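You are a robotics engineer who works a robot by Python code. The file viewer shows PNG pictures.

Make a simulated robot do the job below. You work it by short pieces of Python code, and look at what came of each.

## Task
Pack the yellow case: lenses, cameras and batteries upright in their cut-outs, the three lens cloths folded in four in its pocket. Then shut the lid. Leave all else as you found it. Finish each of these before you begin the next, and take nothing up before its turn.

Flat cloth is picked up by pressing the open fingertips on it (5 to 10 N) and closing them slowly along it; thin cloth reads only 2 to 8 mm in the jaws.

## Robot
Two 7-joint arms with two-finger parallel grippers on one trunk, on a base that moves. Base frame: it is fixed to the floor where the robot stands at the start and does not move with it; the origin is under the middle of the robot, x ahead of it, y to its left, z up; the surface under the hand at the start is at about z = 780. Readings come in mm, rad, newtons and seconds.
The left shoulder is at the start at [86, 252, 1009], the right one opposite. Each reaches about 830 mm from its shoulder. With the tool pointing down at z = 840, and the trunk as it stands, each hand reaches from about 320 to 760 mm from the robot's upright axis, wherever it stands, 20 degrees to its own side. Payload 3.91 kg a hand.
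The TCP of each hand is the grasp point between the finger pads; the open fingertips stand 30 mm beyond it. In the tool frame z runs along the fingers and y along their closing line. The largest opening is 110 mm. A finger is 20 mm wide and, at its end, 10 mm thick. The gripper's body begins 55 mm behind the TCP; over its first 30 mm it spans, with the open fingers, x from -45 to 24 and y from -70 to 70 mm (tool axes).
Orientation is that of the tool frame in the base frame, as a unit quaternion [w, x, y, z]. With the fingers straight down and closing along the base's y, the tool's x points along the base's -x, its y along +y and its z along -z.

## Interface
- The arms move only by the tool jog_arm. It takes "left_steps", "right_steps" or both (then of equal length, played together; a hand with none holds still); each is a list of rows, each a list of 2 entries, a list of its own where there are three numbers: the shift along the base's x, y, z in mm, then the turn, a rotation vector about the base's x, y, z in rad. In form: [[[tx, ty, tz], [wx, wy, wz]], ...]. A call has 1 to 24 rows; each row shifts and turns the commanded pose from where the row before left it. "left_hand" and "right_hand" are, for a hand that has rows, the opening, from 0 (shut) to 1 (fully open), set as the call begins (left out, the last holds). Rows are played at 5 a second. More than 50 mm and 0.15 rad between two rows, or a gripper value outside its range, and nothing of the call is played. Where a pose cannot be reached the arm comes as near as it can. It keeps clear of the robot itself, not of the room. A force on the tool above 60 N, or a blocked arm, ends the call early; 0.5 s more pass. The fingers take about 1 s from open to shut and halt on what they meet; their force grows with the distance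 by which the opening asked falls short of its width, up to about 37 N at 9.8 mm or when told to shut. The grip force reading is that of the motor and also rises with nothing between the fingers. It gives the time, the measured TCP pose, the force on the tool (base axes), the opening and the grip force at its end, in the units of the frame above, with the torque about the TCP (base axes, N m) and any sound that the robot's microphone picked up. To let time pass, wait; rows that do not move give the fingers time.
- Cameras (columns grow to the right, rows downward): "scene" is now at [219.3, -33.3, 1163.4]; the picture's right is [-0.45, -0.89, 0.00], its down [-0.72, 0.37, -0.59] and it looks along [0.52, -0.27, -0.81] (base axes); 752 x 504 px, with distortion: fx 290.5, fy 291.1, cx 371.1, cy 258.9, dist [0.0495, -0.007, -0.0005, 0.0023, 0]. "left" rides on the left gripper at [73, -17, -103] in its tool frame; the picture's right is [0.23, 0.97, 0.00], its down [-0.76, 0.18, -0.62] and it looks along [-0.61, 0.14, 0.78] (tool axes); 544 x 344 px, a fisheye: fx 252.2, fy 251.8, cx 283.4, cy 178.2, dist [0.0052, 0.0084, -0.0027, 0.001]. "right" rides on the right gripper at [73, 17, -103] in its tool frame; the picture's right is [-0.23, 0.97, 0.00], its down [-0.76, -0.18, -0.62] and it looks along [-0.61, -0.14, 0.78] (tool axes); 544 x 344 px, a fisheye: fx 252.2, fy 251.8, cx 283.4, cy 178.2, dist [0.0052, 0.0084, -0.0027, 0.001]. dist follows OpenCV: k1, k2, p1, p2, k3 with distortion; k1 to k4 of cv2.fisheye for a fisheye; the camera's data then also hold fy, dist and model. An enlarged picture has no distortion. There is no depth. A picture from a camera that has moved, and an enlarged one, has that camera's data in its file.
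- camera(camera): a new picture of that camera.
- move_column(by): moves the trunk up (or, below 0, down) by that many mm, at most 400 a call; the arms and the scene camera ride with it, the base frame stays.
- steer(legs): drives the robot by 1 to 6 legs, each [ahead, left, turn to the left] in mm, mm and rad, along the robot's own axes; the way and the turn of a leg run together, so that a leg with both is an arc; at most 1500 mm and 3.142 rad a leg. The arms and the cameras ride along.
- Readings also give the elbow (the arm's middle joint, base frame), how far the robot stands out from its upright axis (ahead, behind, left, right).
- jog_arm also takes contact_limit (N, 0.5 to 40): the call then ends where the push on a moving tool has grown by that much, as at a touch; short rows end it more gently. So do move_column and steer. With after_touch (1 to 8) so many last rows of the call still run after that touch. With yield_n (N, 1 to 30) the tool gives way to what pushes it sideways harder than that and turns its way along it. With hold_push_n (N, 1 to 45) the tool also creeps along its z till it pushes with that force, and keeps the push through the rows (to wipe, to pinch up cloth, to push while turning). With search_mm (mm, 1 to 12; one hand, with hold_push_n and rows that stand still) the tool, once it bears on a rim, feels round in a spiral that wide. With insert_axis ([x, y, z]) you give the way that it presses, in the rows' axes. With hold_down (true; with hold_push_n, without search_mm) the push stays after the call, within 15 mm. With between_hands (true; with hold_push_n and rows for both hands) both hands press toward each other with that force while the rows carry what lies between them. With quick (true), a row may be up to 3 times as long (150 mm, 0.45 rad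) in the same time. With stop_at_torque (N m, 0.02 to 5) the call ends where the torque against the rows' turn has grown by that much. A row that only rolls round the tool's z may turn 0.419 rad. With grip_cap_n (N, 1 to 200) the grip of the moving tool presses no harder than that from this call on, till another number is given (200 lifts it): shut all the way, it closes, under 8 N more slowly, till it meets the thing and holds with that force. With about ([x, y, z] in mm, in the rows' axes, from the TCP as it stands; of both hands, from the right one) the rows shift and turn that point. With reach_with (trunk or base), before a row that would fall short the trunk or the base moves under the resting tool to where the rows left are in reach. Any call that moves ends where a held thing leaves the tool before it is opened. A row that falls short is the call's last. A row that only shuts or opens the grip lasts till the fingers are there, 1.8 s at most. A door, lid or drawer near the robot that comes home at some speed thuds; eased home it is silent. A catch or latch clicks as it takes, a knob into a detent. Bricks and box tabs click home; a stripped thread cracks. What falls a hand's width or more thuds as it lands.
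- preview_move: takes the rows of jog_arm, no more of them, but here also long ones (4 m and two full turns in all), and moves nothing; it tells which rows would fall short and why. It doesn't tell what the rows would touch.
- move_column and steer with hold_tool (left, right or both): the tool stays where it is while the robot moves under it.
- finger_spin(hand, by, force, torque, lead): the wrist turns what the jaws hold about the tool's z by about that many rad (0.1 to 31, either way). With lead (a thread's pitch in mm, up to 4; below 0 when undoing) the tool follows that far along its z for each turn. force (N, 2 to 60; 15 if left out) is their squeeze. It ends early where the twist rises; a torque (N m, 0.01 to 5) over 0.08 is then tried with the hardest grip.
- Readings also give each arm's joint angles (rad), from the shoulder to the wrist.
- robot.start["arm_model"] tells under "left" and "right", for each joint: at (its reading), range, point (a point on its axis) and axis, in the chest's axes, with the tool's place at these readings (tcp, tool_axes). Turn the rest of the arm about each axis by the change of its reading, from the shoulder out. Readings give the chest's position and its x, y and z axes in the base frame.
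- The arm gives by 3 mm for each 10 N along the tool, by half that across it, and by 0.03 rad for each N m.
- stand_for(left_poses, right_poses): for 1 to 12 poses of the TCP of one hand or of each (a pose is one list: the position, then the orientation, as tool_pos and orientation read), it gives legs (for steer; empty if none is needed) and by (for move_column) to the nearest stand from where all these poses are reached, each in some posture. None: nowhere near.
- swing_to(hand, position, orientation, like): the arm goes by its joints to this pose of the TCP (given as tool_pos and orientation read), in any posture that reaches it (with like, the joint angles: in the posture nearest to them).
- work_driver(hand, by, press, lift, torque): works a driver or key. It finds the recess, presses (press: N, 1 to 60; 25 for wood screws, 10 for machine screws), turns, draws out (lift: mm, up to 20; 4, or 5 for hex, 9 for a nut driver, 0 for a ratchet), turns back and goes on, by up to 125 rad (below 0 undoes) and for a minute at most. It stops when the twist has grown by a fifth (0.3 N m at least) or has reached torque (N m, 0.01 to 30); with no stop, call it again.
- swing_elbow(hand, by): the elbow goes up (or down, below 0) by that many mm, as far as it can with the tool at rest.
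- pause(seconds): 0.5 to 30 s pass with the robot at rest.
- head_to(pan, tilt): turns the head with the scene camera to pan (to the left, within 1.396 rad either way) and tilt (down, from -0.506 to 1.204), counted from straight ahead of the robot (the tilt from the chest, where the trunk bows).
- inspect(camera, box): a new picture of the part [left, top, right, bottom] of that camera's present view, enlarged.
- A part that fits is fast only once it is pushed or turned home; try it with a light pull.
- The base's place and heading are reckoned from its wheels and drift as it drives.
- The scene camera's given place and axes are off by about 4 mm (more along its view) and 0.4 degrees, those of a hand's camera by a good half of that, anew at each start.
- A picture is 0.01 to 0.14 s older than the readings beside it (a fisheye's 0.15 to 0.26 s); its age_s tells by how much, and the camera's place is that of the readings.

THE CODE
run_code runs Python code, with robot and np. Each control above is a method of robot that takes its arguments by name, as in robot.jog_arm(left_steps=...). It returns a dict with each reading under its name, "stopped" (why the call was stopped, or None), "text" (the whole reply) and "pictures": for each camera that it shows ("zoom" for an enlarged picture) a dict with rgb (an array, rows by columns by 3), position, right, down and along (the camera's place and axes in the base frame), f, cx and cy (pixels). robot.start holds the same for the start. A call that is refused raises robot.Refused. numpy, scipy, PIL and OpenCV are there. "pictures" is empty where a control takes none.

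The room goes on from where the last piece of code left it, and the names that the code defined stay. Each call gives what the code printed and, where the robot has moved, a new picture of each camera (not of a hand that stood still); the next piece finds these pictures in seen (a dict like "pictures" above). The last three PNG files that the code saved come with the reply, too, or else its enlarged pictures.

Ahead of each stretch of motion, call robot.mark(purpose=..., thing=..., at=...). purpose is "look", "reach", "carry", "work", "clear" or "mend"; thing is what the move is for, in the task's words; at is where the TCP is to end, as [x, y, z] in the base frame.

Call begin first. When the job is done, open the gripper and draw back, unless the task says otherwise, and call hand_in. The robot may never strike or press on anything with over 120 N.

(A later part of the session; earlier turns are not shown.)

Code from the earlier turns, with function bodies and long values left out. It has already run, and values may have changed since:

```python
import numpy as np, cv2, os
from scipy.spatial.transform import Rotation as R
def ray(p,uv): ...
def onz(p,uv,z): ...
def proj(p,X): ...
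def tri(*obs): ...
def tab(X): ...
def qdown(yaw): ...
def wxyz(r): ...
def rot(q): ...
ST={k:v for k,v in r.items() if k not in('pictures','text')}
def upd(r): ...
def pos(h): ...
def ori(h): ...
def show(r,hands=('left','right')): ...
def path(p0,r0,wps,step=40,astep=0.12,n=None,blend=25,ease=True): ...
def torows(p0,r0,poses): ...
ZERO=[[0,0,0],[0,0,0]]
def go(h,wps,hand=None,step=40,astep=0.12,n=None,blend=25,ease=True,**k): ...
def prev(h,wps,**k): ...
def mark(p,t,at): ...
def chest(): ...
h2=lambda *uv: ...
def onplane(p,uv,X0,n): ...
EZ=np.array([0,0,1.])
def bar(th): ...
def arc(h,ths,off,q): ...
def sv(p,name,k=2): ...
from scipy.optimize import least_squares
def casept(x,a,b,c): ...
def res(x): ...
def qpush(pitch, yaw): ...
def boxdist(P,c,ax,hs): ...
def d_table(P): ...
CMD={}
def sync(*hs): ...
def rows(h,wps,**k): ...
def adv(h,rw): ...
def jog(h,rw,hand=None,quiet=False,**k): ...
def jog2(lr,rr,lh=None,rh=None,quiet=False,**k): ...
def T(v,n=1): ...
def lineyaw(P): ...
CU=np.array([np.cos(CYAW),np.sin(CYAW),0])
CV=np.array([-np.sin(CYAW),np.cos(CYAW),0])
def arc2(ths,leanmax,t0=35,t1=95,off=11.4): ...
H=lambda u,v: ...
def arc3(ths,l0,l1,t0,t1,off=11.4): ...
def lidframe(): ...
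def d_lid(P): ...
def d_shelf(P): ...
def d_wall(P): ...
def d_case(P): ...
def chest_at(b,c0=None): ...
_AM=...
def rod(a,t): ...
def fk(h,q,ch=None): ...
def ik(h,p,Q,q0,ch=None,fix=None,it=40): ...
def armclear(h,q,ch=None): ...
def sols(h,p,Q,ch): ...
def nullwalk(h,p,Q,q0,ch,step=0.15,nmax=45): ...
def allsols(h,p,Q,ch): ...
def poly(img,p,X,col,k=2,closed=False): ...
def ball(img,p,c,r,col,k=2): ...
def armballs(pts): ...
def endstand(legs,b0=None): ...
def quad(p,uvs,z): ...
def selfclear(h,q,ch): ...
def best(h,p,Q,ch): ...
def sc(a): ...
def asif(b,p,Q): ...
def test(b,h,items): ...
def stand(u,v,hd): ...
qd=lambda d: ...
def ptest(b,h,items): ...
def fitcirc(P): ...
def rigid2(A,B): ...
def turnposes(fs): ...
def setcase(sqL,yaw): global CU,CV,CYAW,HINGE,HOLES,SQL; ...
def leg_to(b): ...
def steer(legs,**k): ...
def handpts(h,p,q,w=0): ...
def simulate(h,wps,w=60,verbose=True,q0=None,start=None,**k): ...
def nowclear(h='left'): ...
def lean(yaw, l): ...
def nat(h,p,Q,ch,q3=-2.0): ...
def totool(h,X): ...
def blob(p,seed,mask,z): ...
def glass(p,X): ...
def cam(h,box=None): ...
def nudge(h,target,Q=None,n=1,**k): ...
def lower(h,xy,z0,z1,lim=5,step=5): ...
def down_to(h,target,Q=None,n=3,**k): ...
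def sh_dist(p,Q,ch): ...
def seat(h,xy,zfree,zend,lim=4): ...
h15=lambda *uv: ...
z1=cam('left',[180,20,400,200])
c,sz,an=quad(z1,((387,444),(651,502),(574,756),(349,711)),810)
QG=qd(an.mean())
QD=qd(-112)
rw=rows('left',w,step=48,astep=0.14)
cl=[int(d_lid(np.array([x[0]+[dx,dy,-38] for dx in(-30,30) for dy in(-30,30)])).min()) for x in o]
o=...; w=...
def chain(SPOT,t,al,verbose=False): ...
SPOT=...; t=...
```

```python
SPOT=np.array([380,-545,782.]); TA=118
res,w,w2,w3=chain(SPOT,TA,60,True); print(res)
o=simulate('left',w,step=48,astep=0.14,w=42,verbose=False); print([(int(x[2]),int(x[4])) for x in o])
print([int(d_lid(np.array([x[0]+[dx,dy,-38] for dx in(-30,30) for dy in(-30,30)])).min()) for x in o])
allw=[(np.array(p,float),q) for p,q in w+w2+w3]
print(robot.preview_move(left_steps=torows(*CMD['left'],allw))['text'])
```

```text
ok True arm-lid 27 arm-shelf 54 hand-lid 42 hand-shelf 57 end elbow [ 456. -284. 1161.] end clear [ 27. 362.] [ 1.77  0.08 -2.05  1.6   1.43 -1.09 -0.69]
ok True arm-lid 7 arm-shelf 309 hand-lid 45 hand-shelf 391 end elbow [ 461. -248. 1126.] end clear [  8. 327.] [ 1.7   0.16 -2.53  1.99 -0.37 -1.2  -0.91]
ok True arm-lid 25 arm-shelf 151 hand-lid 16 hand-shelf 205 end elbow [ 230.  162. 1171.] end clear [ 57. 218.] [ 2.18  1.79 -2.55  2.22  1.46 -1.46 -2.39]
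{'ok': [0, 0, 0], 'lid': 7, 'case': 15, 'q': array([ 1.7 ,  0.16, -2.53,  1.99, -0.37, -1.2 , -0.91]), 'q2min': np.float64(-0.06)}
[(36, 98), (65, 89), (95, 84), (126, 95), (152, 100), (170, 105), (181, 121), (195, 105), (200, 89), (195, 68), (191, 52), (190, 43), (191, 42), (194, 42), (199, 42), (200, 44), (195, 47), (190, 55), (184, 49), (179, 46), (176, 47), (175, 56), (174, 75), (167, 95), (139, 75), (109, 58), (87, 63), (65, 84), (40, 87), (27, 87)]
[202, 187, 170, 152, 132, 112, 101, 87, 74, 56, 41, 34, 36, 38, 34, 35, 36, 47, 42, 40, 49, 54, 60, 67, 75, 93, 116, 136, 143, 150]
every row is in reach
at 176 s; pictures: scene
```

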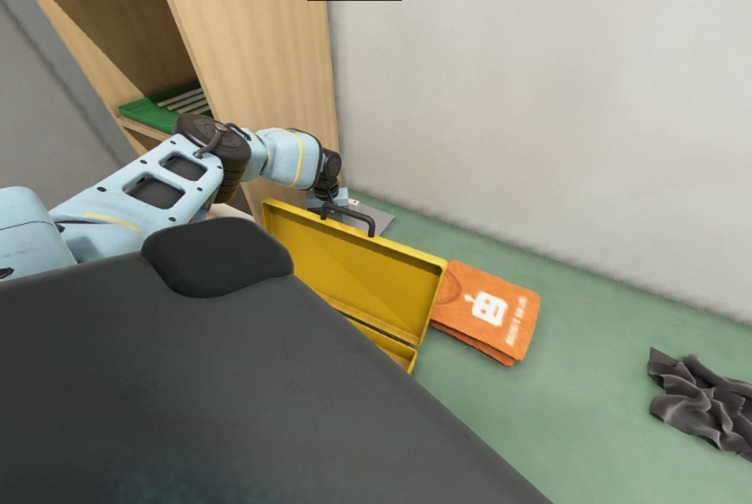

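```python
def chain2(SPOT,t,al):
    res,w,w2,w3=chain(SPOT,t,al)
    o=simulate('left',w,step=48,astep=0.14,w=42,verbose=False); o2=simulate('left',w2,q0=o[-1][7],start=(o[-1][0],w[-1][1]),w=64,verbose=False)
    return res['ok'],int(o[-1][2]),int(min(x[2] for x in o2)),res['case'],res['q'],res['q2min']
for S_ in((330,-560),(330,-600),(360,-600),(300,-600),(330,-640),(360,-640)):
    for t in(90,105,118): print(S_,t,chain2(np.array([*S_,782.]),t,60))
```

```text
(330, -560) 90 ([0, 0, 4], 51, 4, 16, array([ 1.69,  0.29, -2.47,  1.94, -0.73, -0.69, -1.01]), np.float64(-0.01))
(330, -560) 105 ([0, 0, 0], 53, 4, 20, array([ 1.68,  0.16, -2.52,  2.  , -0.49, -1.06, -1.  ]), np.float64(-0.1))
(330, -560) 118 ([0, 1, 0], 54, 19, 26, array([ 1.66,  0.02, -2.54,  2.01, -0.29, -1.34, -0.91]), np.float64(-0.3))
(330, -600) 90 ([0, 0, 4], 63, 2, 30, array([ 1.67,  0.21, -2.41,  1.85, -0.65, -0.65, -1.03]), np.float64(-0.11))
(330, -600) 105 ([0, 0, 1], 65, 31, 36, array([ 1.72,  0.01, -2.53,  1.91, -0.4 , -1.05, -0.91]), np.float64(-0.17))
(330, -600) 118 ([0, 2, 0], 67, 45, 49, array([ 1.71, -0.12, -2.54,  1.92, -0.18, -1.3 , -0.83]), np.float64(-0.36))
(360, -600) 90 ([0, 0, 3], 55, -7, 28, array([ 1.59,  0.33, -2.26,  1.8 , -0.64, -0.48, -1.16]), np.float64(-0.08))
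(360, -600) 105 ([0, 0, 2], 56, 22, 34, array([ 1.74,  0.06, -2.53,  1.87, -0.44, -0.96, -0.88]), np.float64(-0.09))
(360, -600) 118 ([0, 0, 0], 58, 44, 47, array([ 1.73, -0.07, -2.54,  1.88, -0.21, -1.22, -0.83]), np.float64(-0.25))
(300, -600) 90 ([0, 0, 3], 67, 20, 31, array([ 1.72,  0.08, -2.51,  1.9 , -0.61, -0.8 , -0.95]), np.float64(-0.15))
(300, -600) 105 ([0, 1, 0], 69, 37, 38, array([ 1.7 , -0.04, -2.54,  1.95, -0.36, -1.13, -0.93]), np.float64(-0.28))
(300, -600) 118 ([0, 2, 0], 71, 45, 53, array([ 1.68, -0.18, -2.54,  1.94, -0.14, -1.38, -0.84]), np.float64(-0.38))
(330, -640) 90 ([0, 0, 3], 68, 4, 56, array([ 1.65,  0.13, -2.35,  1.75, -0.57, -0.6 , -1.06]), np.float64(-0.22))
(330, -640) 105 ([0, 0, 2], 69, 45, 64, array([ 1.76, -0.12, -2.54,  1.81, -0.32, -1.01, -0.84]), np.float64(-0.25))
(330, -640) 118 ([0, 0, 0], 71, 65, 81, array([ 1.74, -0.24, -2.55,  1.8 , -0.08, -1.23, -0.78]), np.float64(-0.38))
(360, -640) 90 ([0, 0, 2], 63, -8, 53, array([ 1.58,  0.24, -2.22,  1.69, -0.56, -0.45, -1.19]), np.float64(-0.2))
(360, -640) 105 ([0, 0, 3], 65, 32, 62, array([ 1.77, -0.07, -2.54,  1.76, -0.37, -0.93, -0.81]), np.float64(-0.2))
(360, -640) 118 ([0, 0, 0], 67, 60, 79, array([ 1.76, -0.19, -2.55,  1.77, -0.12, -1.15, -0.77]), np.float64(-0.32))
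at 176 s; pictures: none, as the robot has not moved
```

```python
SPOT=np.array([365,-595,782.]); TA=117
res,w,w2,w3=chain(SPOT,TA,60,True); print(res)
t=robot.preview_move(left_steps=torows(*CMD['left'],[(np.array(p,float),q) for p,q in w+w2+w3]))['text']; print(t)
QD=w[-1][1]; w[-1]=((SPOT[0],SPOT[1],835),QD)
if 'every row' in t:
    mark("mend","battery",SPOT+EZ*37)
    r=go('left',w,step=48,astep=0.145); nowclear()
    if not r['stopped']: r=jog('left',T([0,0,-24],5),contact_limit=4)
```

```text
ok True arm-lid 36 arm-shelf 54 hand-lid 42 hand-shelf 57 end elbow [ 433. -328. 1154.] end clear [ 54. 412.] [ 1.75 -0.07 -2.03  1.43  1.49 -1.11 -0.74]
ok True arm-lid 38 arm-shelf 377 hand-lid 79 hand-shelf 395 end elbow [ 441. -306. 1137.] end clear [ 39. 389.] [ 1.73 -0.03 -2.54  1.89 -0.25 -1.19 -0.84]
ok True arm-lid 46 arm-shelf 150 hand-lid 16 hand-shelf 205 end elbow [ 230.  162. 1171.] end clear [ 57. 218.] [ 2.18  1.79 -2.55  2.22  1.46 -1.46 -2.39]
{'ok': [0, 0, 0], 'lid': 16, 'case': 42, 'q': array([ 1.73, -0.03, -2.54,  1.89, -0.25, -1.19, -0.84]), 'q2min': np.float64(-0.2)}
every row is in reach
t 183.0 stopped: None
left [ 365.9 -594.8  834.8] z [-0.002 -0.    -1.   ] yaw -153.2 F [0.3, 0.5, -0.1] T [-0.08, 0.04, 0.01] w 43.0 g 35.0 q [1.763, -0.063, -2.016, 1.445, 1.503, -1.122, -0.742] elb [434.9, -326.0, 1159.9]
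  > left joints allow a turn about the tool's z of: [2.269, -4.363]
arm clear lid/shelf [ 59. 409.]
t 184.4 stopped: stopped in row 5 (left hand): the force on the tool changed by as much as was asked; the commanded pose now lies on the row's line, as far along as the tool got
left [ 365.7 -594.8  821.1] z [-0.002  0.001 -1.   ] yaw -153.2 F [0.0, 0.3, 0.7] T [-0.09, 0.0, 0.02] w 43.0 g 35.1 q [1.735, -0.07, -2.026, 1.417, 1.484, -1.112, -0.75] elb [433.0, -326.9, 1150.2]
  > left joints allow a turn about the tool's z of: [2.269, -3.84]
  > stopped in row 5 (left hand): the force on the tool changed by as much as was asked; the commanded pose now lies on the row's line, as far along as the tool got
at 184 s; pictures: scene, left
```

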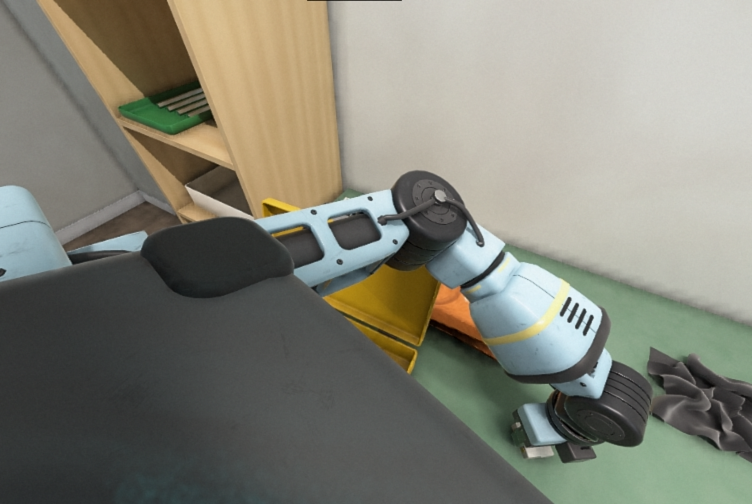

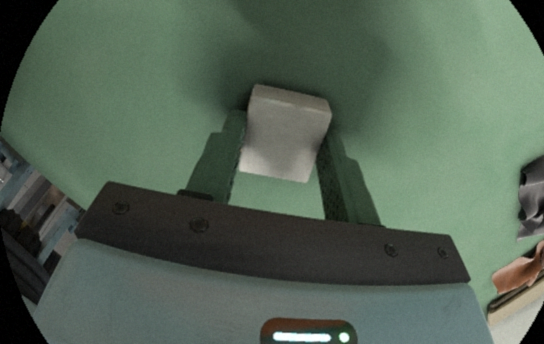

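```python
r=jog('left',[ZERO],hand=64/110)
B=np.array([365.7,-594.8,783.5]); tv=np.array([np.cos(np.radians(116.8)),np.sin(np.radians(116.8)),0]); QR=lean(116.8-360,60)
PR=B+tv*34+EZ*27
if ST['left_gripper_width']>60:
    w2=[(CMD['left'][0]+EZ*50,None),(B+EZ*100+tv*15,lean(-175,12)),(PR+tv*30+EZ*62,lean(-215,40)),(PR-QR.apply([0,0,50]),QR)]
    o=simulate('left',w2+[(PR,QR)],w=64,astep=0.14,blend=15); t=robot.preview_move(left_steps=rows('left',w2+[(PR,QR)],astep=0.14,blend=15))['text']; print(t)
    print([(int(d_table(Hp).min()),int(d_case(Hp).min()),int(boxdist(Hp,B+EZ*11,[tv,np.cross(EZ,tv),EZ],[22,25,11]).min())) for Hp in [handpts('left',p,q,64) for p,q in path(*CMD['left'],w2,astep=0.14,blend=15)]])
    if 'every row' in t and min(min(x[2:6]) for x in o)>18:
        mark("mend","battery",PR)
        r=go('left',w2,astep=0.14,blend=15); nowclear()
        z1=cam('left',[180,20,400,200]); sv(z1,'a.png')
```

```text
t 185.0 stopped: None
left [ 365.6 -594.7  821.1] z [-0.002  0.001 -1.   ] yaw -153.2 F [-0.2, 0.7, 0.5] T [-0.11, -0.01, 0.01] w 64.0 g 0.2 q [1.733, -0.07, -2.026, 1.417, 1.484, -1.112, -0.75] elb [433.0, -326.9, 1150.2]
  > left joints allow a turn about the tool's z of: [2.269, -3.84]
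ok True arm-lid 38 arm-shelf 370 hand-lid 78 hand-shelf 394 end elbow [ 443. -303. 1138.] end clear [ 39. 385.] [ 1.74 -0.02 -2.54  1.91 -0.25 -1.19 -0.85]
every row is in reach
[(30, 161, 11), (60, 173, 36), (64, 173, 40), (68, 170, 43), (71, 167, 46), (69, 160, 45), (66, 147, 44), (64, 134, 42), (63, 123, 41), (63, 112, 40), (62, 103, 39), (55, 91, 36), (48, 80, 33), (41, 67, 32), (34, 51, 34), (31, 41, 34)]
t 188.6 stopped: None
left [ 330.8 -524.9  836.5] z [ 0.39  -0.774 -0.499] yaw 116.8 F [0.1, 0.3, 0.2] T [-0.01, 0.02, -0.03] w 64.0 g 0.1 q [1.709, 0.129, -2.478, 2.105, -0.304, -1.288, -0.993] elb [460.0, -258.0, 1129.9]
  > left joints allow a turn about the tool's z of: [2.094, -5.76]
arm clear lid/shelf [ 12. 336.]
at 189 s; pictures: scene, left, a.png
```

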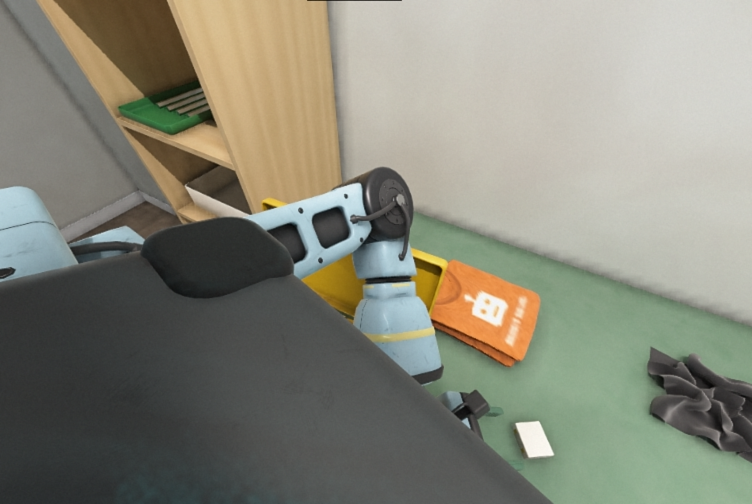

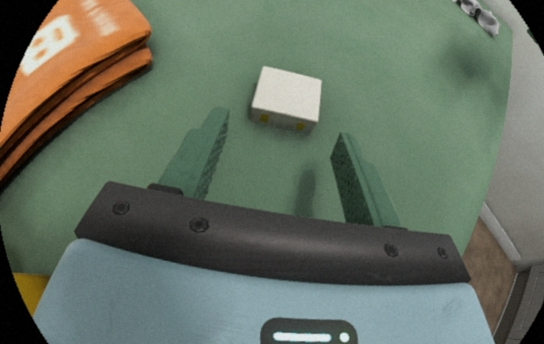

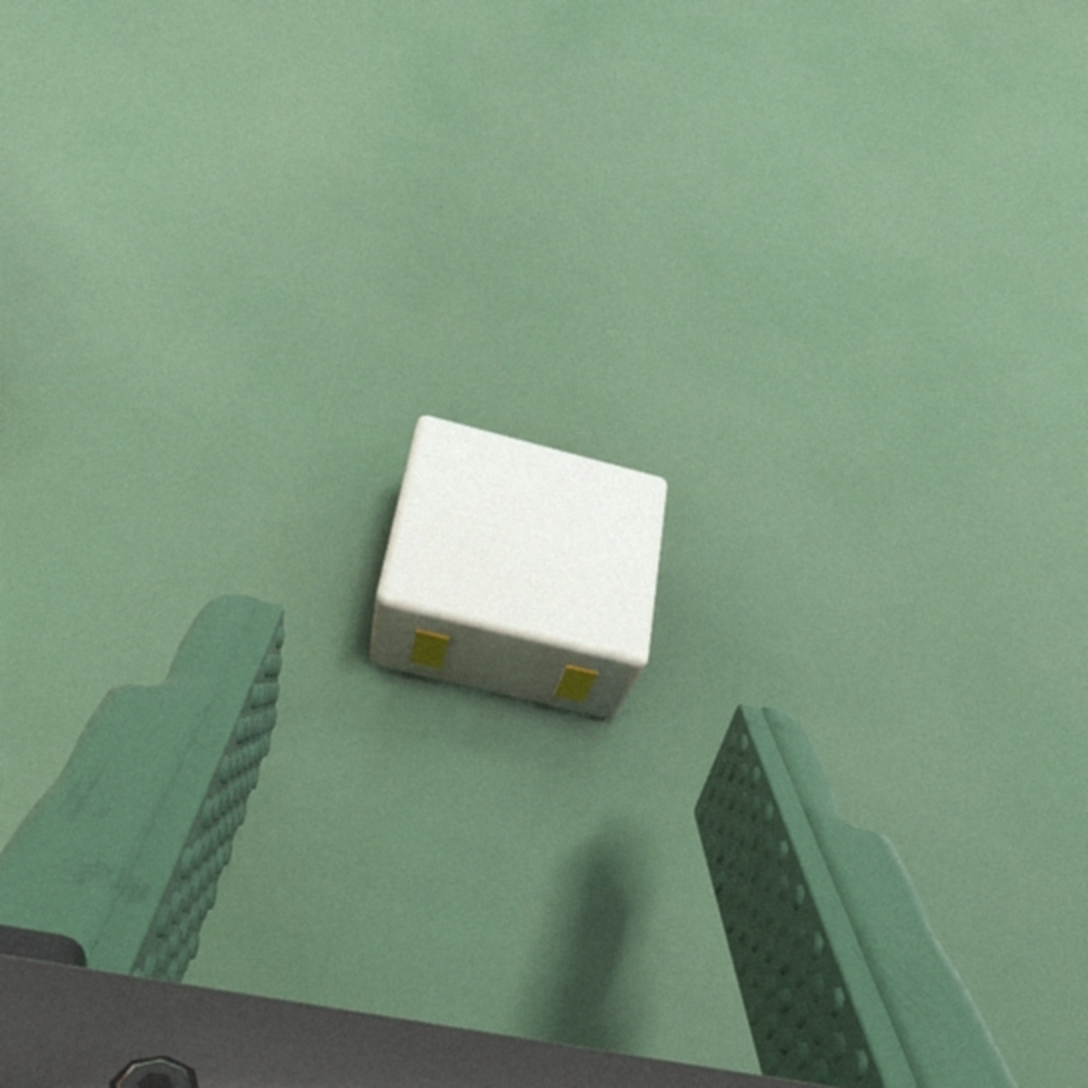

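```python
for z in(802,805.5,809): print(z,quad(z1,((420,414),(669,479),(648,666),(376,600)),z))
print('bottom',onz(z1,h2((369,663),(610,718)),783.5))
c,sz,an=quad(z1,((420,414),(669,479),(648,666),(376,600)),805.5)
ta=90+an.mean(); tv=np.array([np.cos(np.radians(ta)),np.sin(np.radians(ta)),0]); QR=lean(ta-360,60)
PR=c+tv*34; PR[2]=811
o=simulate('left',[(PR,QR)],w=64); print([int(x[2]) for x in o])
if min(x[2] for x in o)>8:
    r=down_to('left',PR,QR,n=4); nowclear()
    z2=cam('left',[180,20,400,200]); sv(z2,'a.png',1.5)
```

```text
802 (array([ 361.9, -595.5,  802. ]), array([50.1, 44.7, 49.8, 44.2]), array([26. , 24.8, 25.4, 25.1]))
805.5 (array([ 360.9, -592.5,  805.5]), array([48.9, 43.7, 48.6, 43.1]), array([26. , 24.8, 25.4, 25.1]))
809 (array([ 359.9, -589.5,  809. ]), array([47.7, 42.6, 47.4, 42.1]), array([26. , 24.8, 25.4, 25.1]))
bottom [[ 374.449 -564.157  783.5  ]
 [ 331.143 -585.027  783.5  ]]
ok True arm-lid 12 arm-shelf 341 hand-lid 77 hand-shelf 449 end elbow [ 451. -275. 1120.] end clear [ 15. 356.] [ 1.68  0.07 -2.46  1.92 -0.3  -1.16 -0.97]
[12, 13, 14]
t 189.8 stopped: None
left [ 346.3 -562.6  810.1] z [ 0.372 -0.783 -0.499] yaw 115.4 F [-0.1, 0.5, 0.3] T [-0.01, 0.01, -0.01] w 64.0 g 0.0 q [1.559, 0.188, -2.318, 1.918, -0.335, -1.1, -1.15] elb [450.9, -236.1, 1086.9]
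  > left joints allow a turn about the tool's z of: [2.094, -4.887]
arm clear lid/shelf [ -4. 322.]
at 190 s; pictures: scene, left, a.png
```

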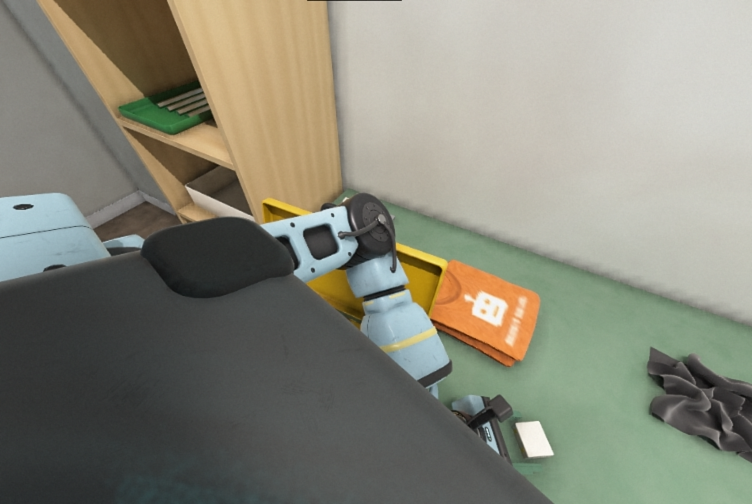

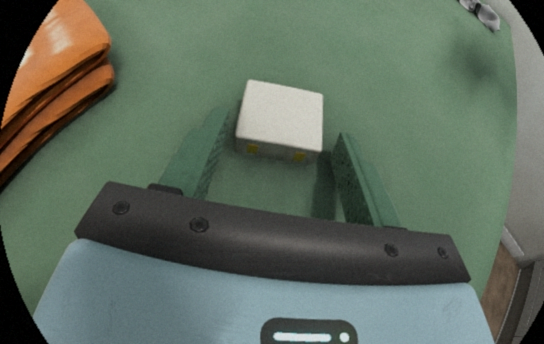

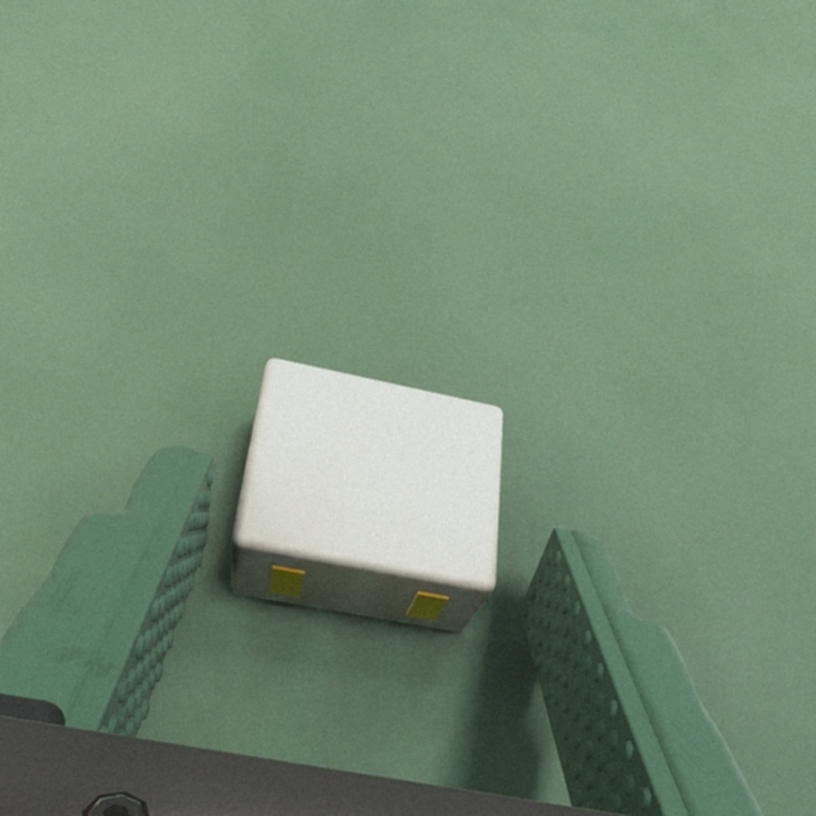

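```python
c2,sz,an=quad(z2,h15((268,357),(505,407),(496,589),(233,541)) and ((268*4/3,357*4/3),(505*4/3,407*4/3),(496*4/3,589*4/3),(233*4/3,541*4/3)),805.5); print(c2,sz,an,'tcp along t',(pos('left')-c2)@tv,'side',(pos('left')-c2)@np.cross(EZ,tv))
zs=cam('scene',[300,160,470,320]); sv(zs,'a.png',1.5)
C,rr=armballs(fk('left',ST['left_joint angles'])[2]); print((d_lid(C)-rr).round(0))
S=sorted(nullwalk('left',*CMD['left'],np.array(ST['left_joint angles']),chest(),step=0.15),key=lambda q:q[2])
for q in S[:8]: print(q.round(2),fk('left',q)[2][3].round(0),np.round(armclear('left',q)))
```

```text
[ 362.3 -592.   805.5] [48.3 42.1 47.9 41.5] [27.3 26.  26.6 26.6] tcp along t 33.41857906061869 side 1.8864181851267479
[204. 138.  72.  -4.  16.  27.  35.  43.  52.  92. 115.]
[ 1.73 -0.   -2.53  1.92 -0.28 -1.18 -0.87] [ 445. -298. 1136.] [ 37. 380.]
[ 1.68  0.06 -2.47  1.92 -0.3  -1.15 -0.96] [ 450. -277. 1120.] [ 17. 358.]
[ 1.62  0.13 -2.39  1.92 -0.32 -1.13 -1.06] [ 451. -257. 1104.] [  1. 339.]
[ 1.56  0.19 -2.32  1.92 -0.34 -1.1  -1.15] [ 450. -237. 1087.] [ -4. 322.]
[ 1.5   0.24 -2.24  1.92 -0.34 -1.07 -1.25] [ 448. -218. 1071.] [ -6. 306.]
[ 1.43  0.29 -2.16  1.92 -0.35 -1.04 -1.34] [ 442. -201. 1054.] [ -8. 294.]
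[ 1.36  0.33 -2.08  1.92 -0.35 -1.01 -1.43] [ 435. -185. 1038.] [ -5. 284.]
[ 1.29  0.36 -2.    1.92 -0.36 -0.98 -1.52] [ 425. -171. 1022.] [  1. 277.]
at 190 s; pictures: a.png
```

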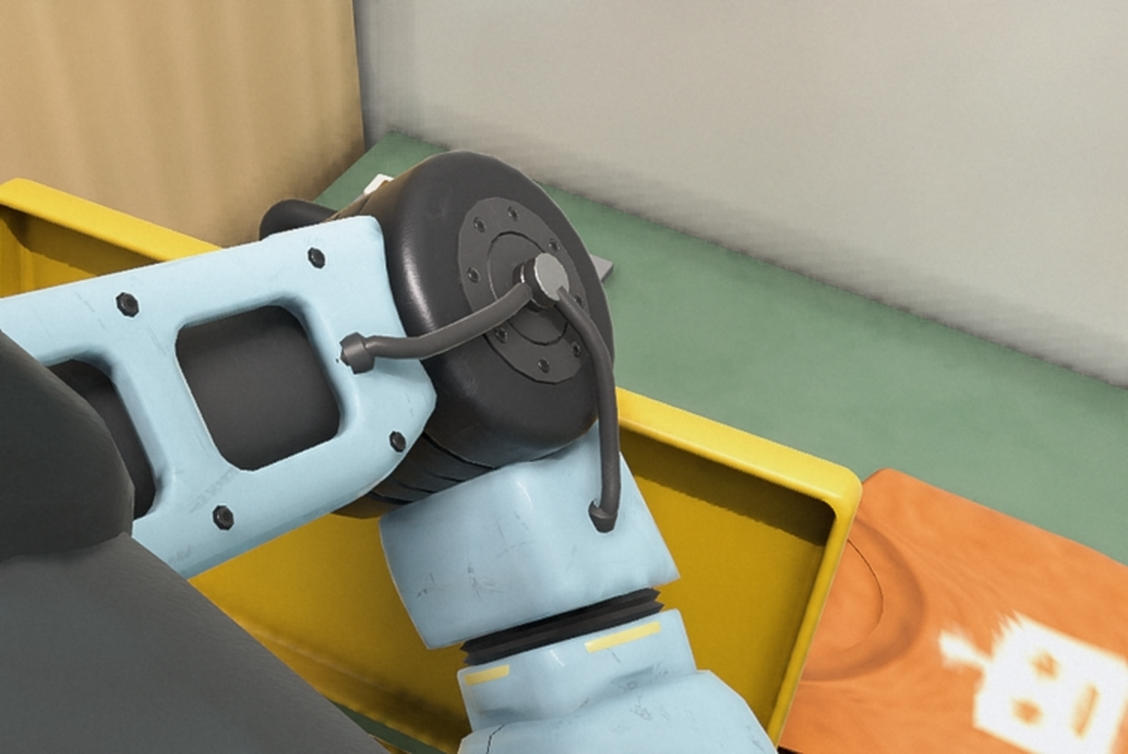

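```python
QR=lean(116.4-360,60); r=nudge('left',pos('left')-np.cross(EZ,tv)*1.5-tv*1.5,QR,quiet=True)
r=jog('left',[ZERO],hand=0,grip_cap_n=200)
tcp_t=(pos('left')-c2)@tv; tcp_n=pos('left')[2]-794.5; print('tcp from battery middle: along',tcp_t,'normal',tcp_n)
QI=lean(-185.8,-30); PI=np.array([296.3,-33,0])+CU*tcp_n; PI[2]=799+21.75+tcp_t
p0=CMD['left'][0]
w3=[(p0+EZ*60-tv*15,lean(-243.6,50)),((345,-540,950),lean(-225,15)),((335,-350,935),lean(-200,-10)),((320,-150,920),lean(-186,-24)),(PI+EZ*52,QI)]
o=simulate('left',w3+[(PI,QI)],w=50,astep=0.14); print([(int(x[2]),int(x[4])) for x in o]); print([x[6].round(0).tolist() for x in o[::3]])
print(robot.preview_move(left_steps=rows('left',w3+[(PI,QI)],astep=0.14,n=24))['text'])
```

```text
t 191.3 stopped: None
left [ 348.  -562.9  809.9] z [ 0.383 -0.775 -0.503] yaw 116.2 F [-0.4, 0.2, 0.0] T [-0.05, -0.04, 0.02] w 49.0 g 36.4 q [1.538, 0.204, -2.288, 1.916, -0.321, -1.103, -1.19] elb [450.0, -230.8, 1080.9]
  > left joints allow a turn about the tool's z of: [2.094, -4.887]
tcp from battery middle: along 32.42023134724137 normal 15.399999999999977
ok True arm-lid -3 arm-shelf 146 hand-lid 11 hand-shelf 201 end elbow [ 235.  161. 1173.] end clear [ 52. 213.] [ 2.18  1.77 -2.54  2.21  1.47 -1.45 -2.39]
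[(-3, 86), (21, 99), (47, 109), (72, 116), (90, 120), (108, 122), (121, 123), (117, 105), (107, 79), (100, 70), (92, 34), (77, 20), (70, 21), (70, 22), (73, 24), (79, 24), (77, 25), (73, 26), (70, 26), (66, 25), (58, 17), (52, 11)]
[[457.0, -237.0, 1102.0], [468.0, -262.0, 1202.0], [462.0, -268.0, 1262.0], [480.0, -180.0, 1258.0], [467.0, -60.0, 1246.0], [385.0, 77.0, 1225.0], [245.0, 158.0, 1177.0], [235.0, 161.0, 1173.0]]
every row is in reach
at 191 s; pictures: scene, left
```

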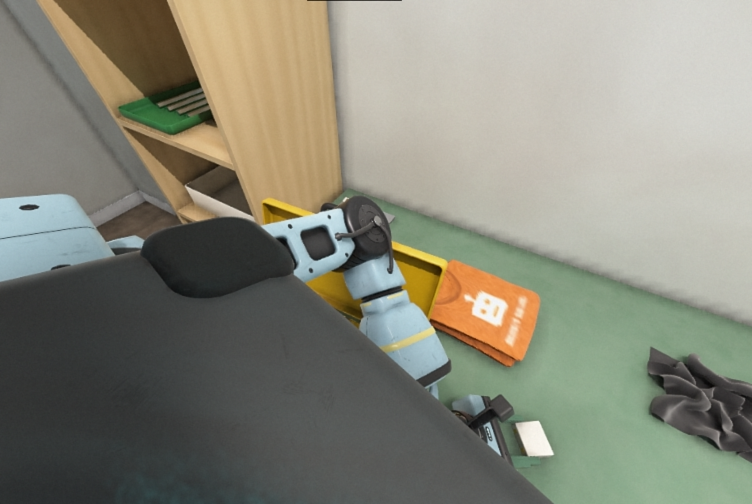

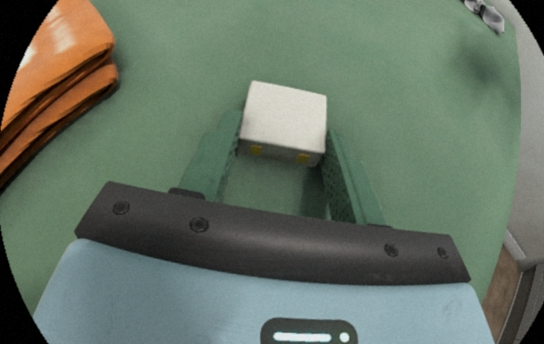

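```python
w3=[(p0+EZ*60-tv*20,lean(-243.6,50)),((340,-550,950),lean(-225,15)),((312,-360,935),lean(-200,-10)),((300,-150,920),lean(-186,-25)),(PI+EZ*50,QI)]
o=simulate('left',w3,w=50,astep=0.14); t=robot.preview_move(left_steps=rows('left',w3,astep=0.14))['text']; print(t)
if 'every row' in t:
    mark("carry","battery",PI)
    r=go('left',w3,astep=0.14); nowclear()
    zz=cam('left',[170,10,400,200]); sv(zz,'a.png')
```

```text
ok False arm-lid -3 arm-shelf 143 hand-lid 27 hand-shelf 201 end elbow [ 204.  167. 1167.] end clear [ 68. 222.] [ 2.19  1.88 -2.35  2.31  1.53 -1.66 -2.38]
left hand would fall short: row 16 (row 16: joint 4 at its end (1 is at the shoulder); short by 30.0 mm and 0.052 rad; another posture of the arm reaches the last pose; with reach_with the robot looks for a place from which the rows are in reach)
at 191 s; pictures: scene
```

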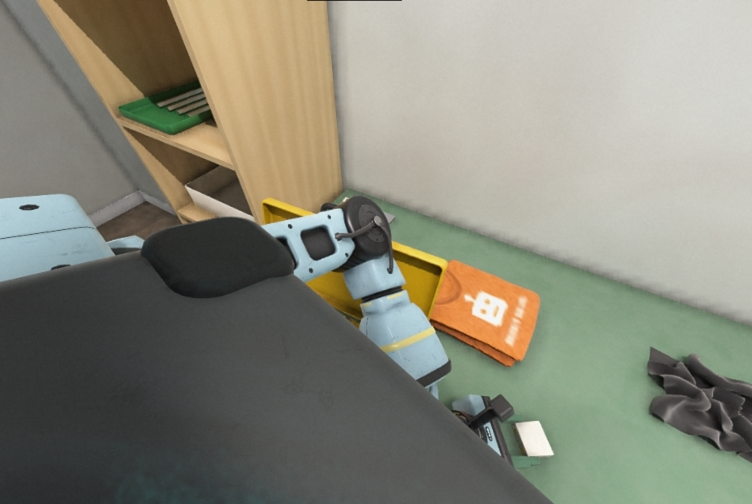

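```python
w3=[(p0+EZ*60-tv*20,lean(-243.6,50)),((340,-550,950),lean(-225,15)),((320,-370,930),lean(-198,-14)),((312,-220,915),lean(-186,-30)),((312,-120,910),QI),(PI+EZ*50,QI)]
o=simulate('left',w3,w=50,astep=0.14); t=robot.preview_move(left_steps=rows('left',w3,astep=0.14))['text']; print(t)
if 'every row' in t and min(x[4] for x in o)>12:
    mark("carry","battery",PI)
    r=go('left',w3,astep=0.14); nowclear()
    zz=cam('left',[170,10,400,200]); sv(zz,'a.png')
```

```text
ok True arm-lid -3 arm-shelf 143 hand-lid 13 hand-shelf 201 end elbow [ 208.  167. 1174.] end clear [ 68. 220.] [ 2.12  1.86 -2.3   2.31  1.54 -1.63 -2.38]
every row is in reach
t 196.1 stopped: None
left [311.  -34.2 903.2] z [-0.499  0.051 -0.865] yaw 174.1 F [0.1, 0.7, -0.5] T [-0.1, -0.03, 0.05] w 49.0 g 36.8 q [1.841, 1.813, -2.08, 2.307, 1.574, -1.534, -2.381] elb [220.9, 166.0, 1199.0]
  > left joints allow a turn about the tool's z of: [0.524, -5.236]
arm clear lid/shelf [ 68. 217.]
at 196 s; pictures: scene, left, a.png
```

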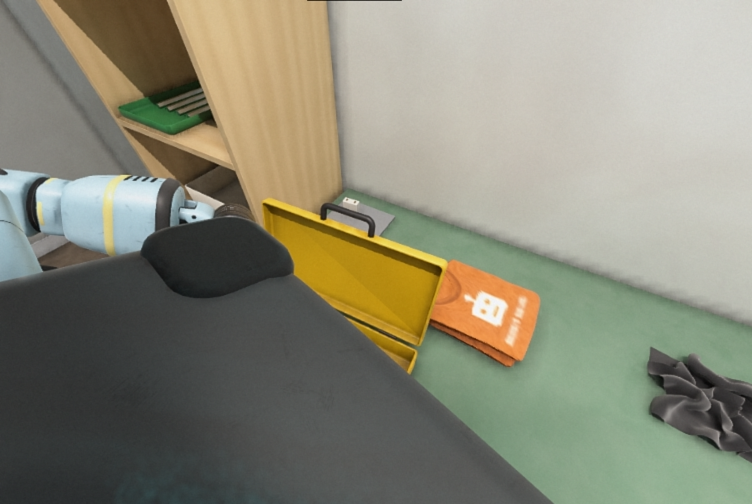

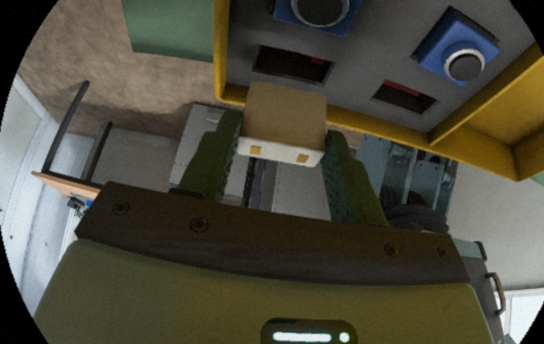

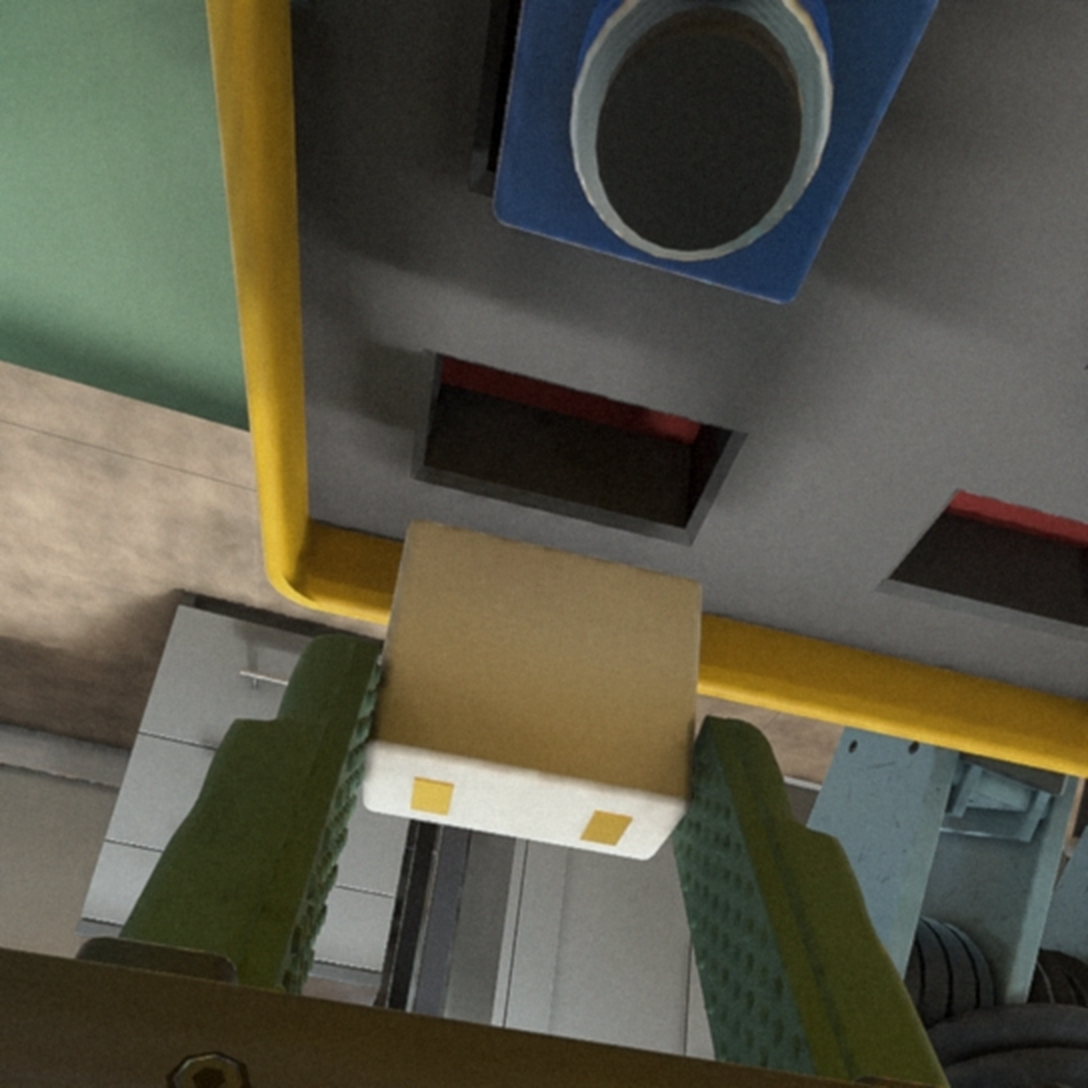

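```python
def fitbody(p,model,uvs,x0,free):
    model=np.array(model,float); uv=np.array(uvs,float)/2; x0=np.array(x0,float)
    def full(v): x=x0.copy(); x[free]=v; return x
    def rs(v):
        x=full(v); X=x[:3]+(R.from_rotvec([0,0,np.radians(x[3])])*R.from_rotvec([0,np.radians(x[4]),0])*R.from_rotvec([np.radians(x[5]),0,0])).apply(model)
        return (proj(p,X)-uv).ravel()
    f=least_squares(rs,x0[free]); return full(f.x).round(1),np.abs(f.fun).max().round(1)
a,b=27.5/2,56/2
sl=[(a,b,0),(a,-b,0),(-a,-b,0),(-a,b,0)]; uv=((425,349),(749,432),(692,545),(412,477))
print('slot',fitbody(zz,sl,uv,[296,-33,819,-5.8,0,0],[0,1,2,3]),fitbody(zz,sl,uv,[296,-33,819.5,-5.8,0,0],[0,1,3]))
a,b,hh=10.6,24.2,43.0
bm=[(a,b,0),(a,-b,0),(a,b,hh),(a,-b,hh),(-a,b,hh),(-a,-b,hh)]; uv=((411,520),(703,581),(370,739),(691,801),(361,808),(650,860))
print('bat',fitbody(zz,bm,uv,[296,-33,849,-5.8,0,0],[0,1,2,3]),fitbody(zz,bm,uv,[296,-33,849,-5.8,0,0],[0,1,2,3,4,5]))
print('expected foot',pos('left')-CU*tcp_n-EZ*(tcp_t+21.75), zz['position'])
```

```text
slot (array([297.6, -33. , 819.7,  -5.7,   0. ,   0. ]), np.float64(0.4)) (array([297.5, -33. , 819.5,  -5.7,   0. ,   0. ]), np.float64(0.3))
bat (array([292.6, -32.2, 845.8,  -4.6,   0. ,   0. ]), np.float64(2.5)) (array([292.2, -32. , 846.5,  -5.1,   2.7,   0.2]), np.float64(1.8))
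expected foot [295.673 -32.697 849.03 ] [423.797 -29.644 956.804]
at 196 s; pictures: none, as the robot has not moved
```

```python
r=down_to('left',pos('left')+[4.6,-0.7,-24],lean(-186.4,-30),n=2)
zz=cam('left',[220,50,360,170]); sv(zz,'a.png')
```

```text
t 197.0 stopped: None
left [315.4 -35.3 879.5] z [-0.498  0.053 -0.865] yaw 173.7 F [0.2, 0.6, 0.1] T [-0.09, -0.06, 0.05] w 49.0 g 36.8 q [1.806, 1.751, -2.128, 2.255, 1.548, -1.449, -2.388] elb [241.0, 161.1, 1198.0]
  > left joints allow a turn about the tool's z of: [0.524, -5.236]
at 197 s; pictures: scene, left, a.png
```

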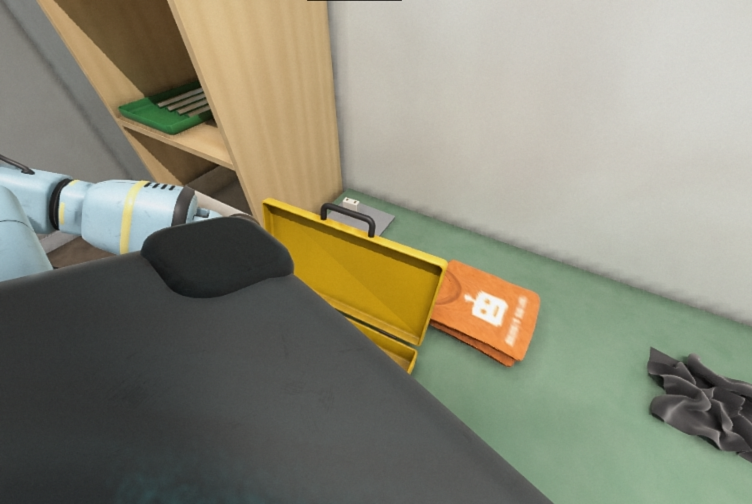

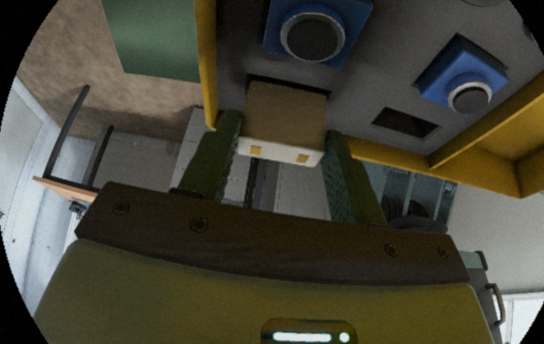

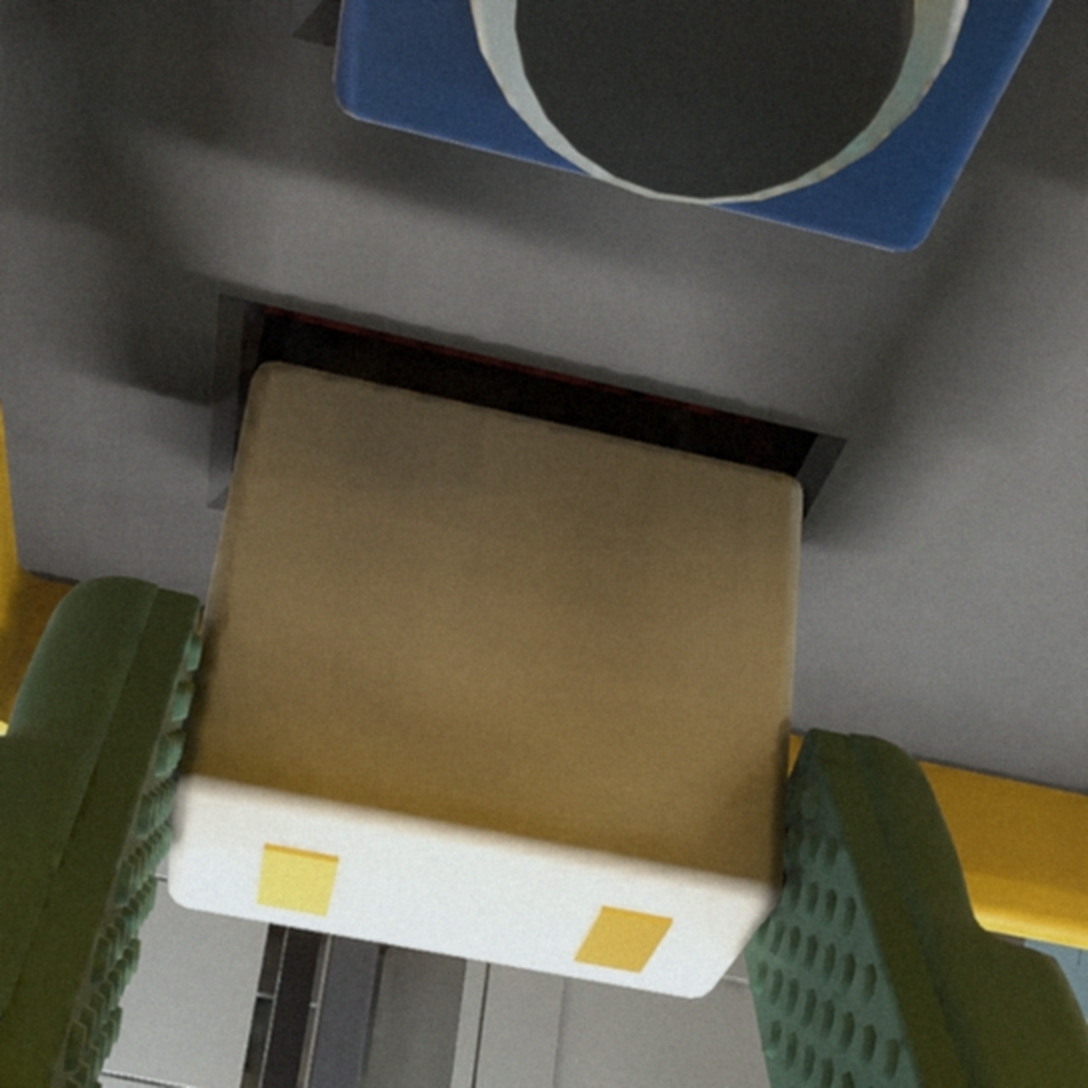

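```python
O=onz(zz,h2((219,292),(849,438)),819.7); print('outer',(O@CU).round(1),(O@CV).round(1))
for z in(821,823,825):
    F=onz(zz,h2((254,358),(805,477)),z); print(z,'foot',(F@CU).round(1),(F@CV).round(1))
```

```text
outer [312.8 312.6] [ 24.8 -31.5]
821 foot [307.6 308.1] [ 21.3 -29. ]
823 foot [309.7 310.3] [ 21.1 -28.3]
825 foot [311.9 312.5] [ 20.9 -27.6]
at 197 s; pictures: none, as the robot has not moved
```

```python
rw=[[list(map(float,-CU*0.5+CV*0.3-EZ*2)),[0,0,0]]]+T([0,0,-25],6)
r=jog('left',rw,contact_limit=6)
if pos('left')[2]<861:
    mark("clear","battery",[318,-25,915])
    r=jog('left',[ZERO],hand=56/110)
    if ST['left_gripper_width']>53: r=go('left',[(CMD['left'][0]+EZ*32+CU*4,None),((318,-22,922),lean(-186,-24))],step=35,blend=8)
zz=cam('left',[150,0,430,210]); sv(zz,'a.png',1.5)
```

```text
t 199.3 stopped: stopped in row 7 (left hand): the force on the tool changed by as much as was asked; the commanded pose now lies on the row's line, as far along as the tool got
left [315.3 -34.4 854.5] z [-0.498  0.053 -0.865] yaw 173.7 F [0.5, 0.7, 1.1] T [-0.11, 0.0, 0.04] w 49.0 g 37.3 q [1.761, 1.695, -2.171, 2.204, 1.525, -1.356, -2.393] elb [257.1, 156.0, 1196.2]
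  > left joints allow a turn about the tool's z of: [0.524, -5.236]
  > stopped in row 7 (left hand): the force on the tool changed by as much as was asked; the commanded pose now lies on the row's line, as far along as the tool got
t 199.8 stopped: None
left [315.3 -34.4 854.5] z [-0.498  0.053 -0.865] yaw 173.7 F [0.5, 0.7, 0.7] T [-0.1, 0.01, 0.05] w 56.0 g 0.1 q [1.761, 1.695, -2.171, 2.204, 1.525, -1.356, -2.393] elb [257.1, 156.0, 1196.2]
  > left joints allow a turn about the tool's z of: [0.524, -5.236]
t 201.0 stopped: None
left [317.9 -22.2 922.4] z [-0.398  0.042 -0.917] yaw 174.1 F [0.0, 0.8, 0.4] T [-0.11, -0.02, 0.04] w 56.0 g 0.1 q [1.834, 1.925, -1.977, 2.365, 1.531, -1.553, -2.423] elb [185.8, 172.0, 1203.0]
  > left joints allow a turn about the tool's z of: [0.524, -5.411]
at 201 s; pictures: scene, left, a.png
```

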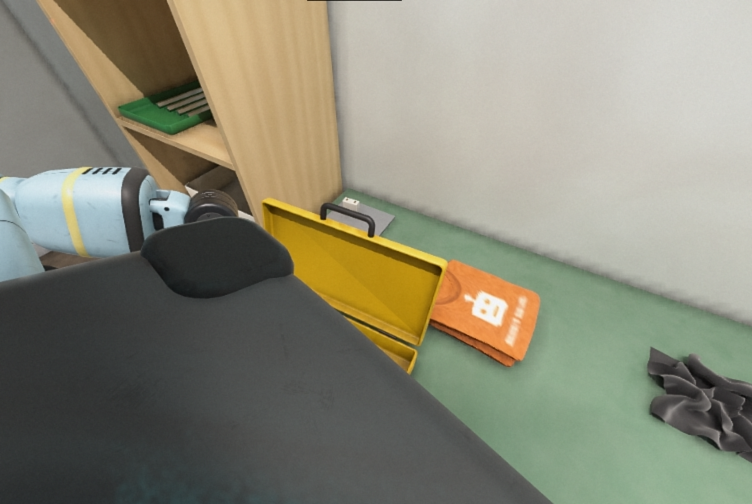

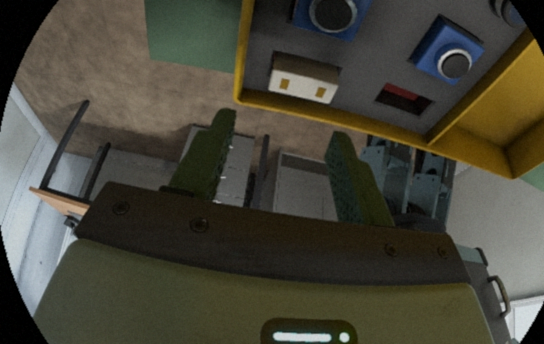

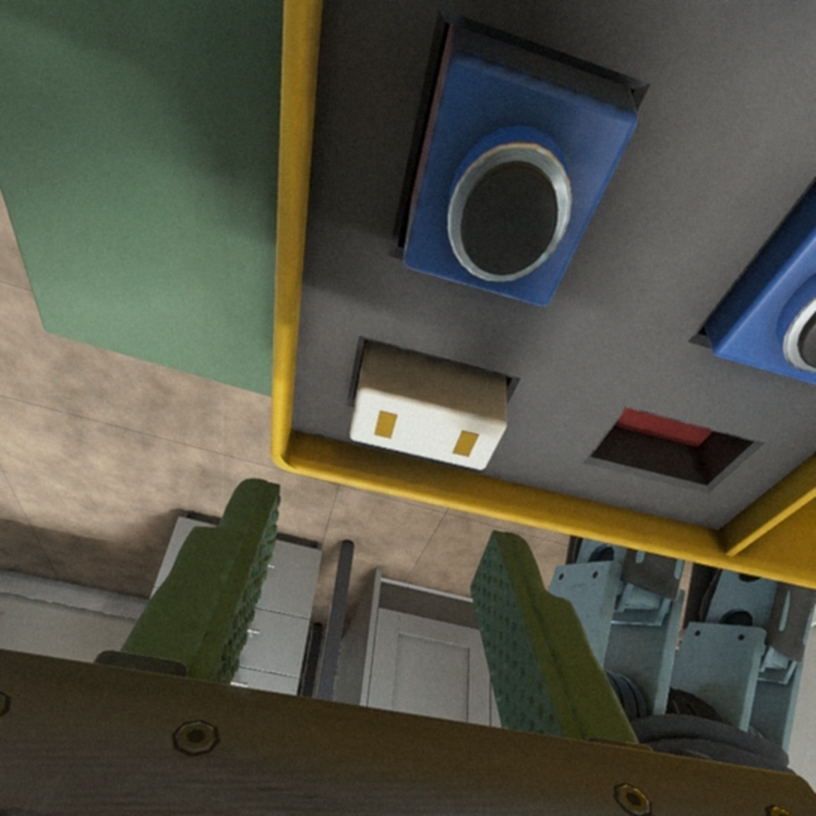

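```python
r=robot.camera(camera='scene')
sv(r['pictures']['scene'],'a.png',k=2)
print(r['text'])
```

```text
taken
at 201 s; pictures: a.png
```

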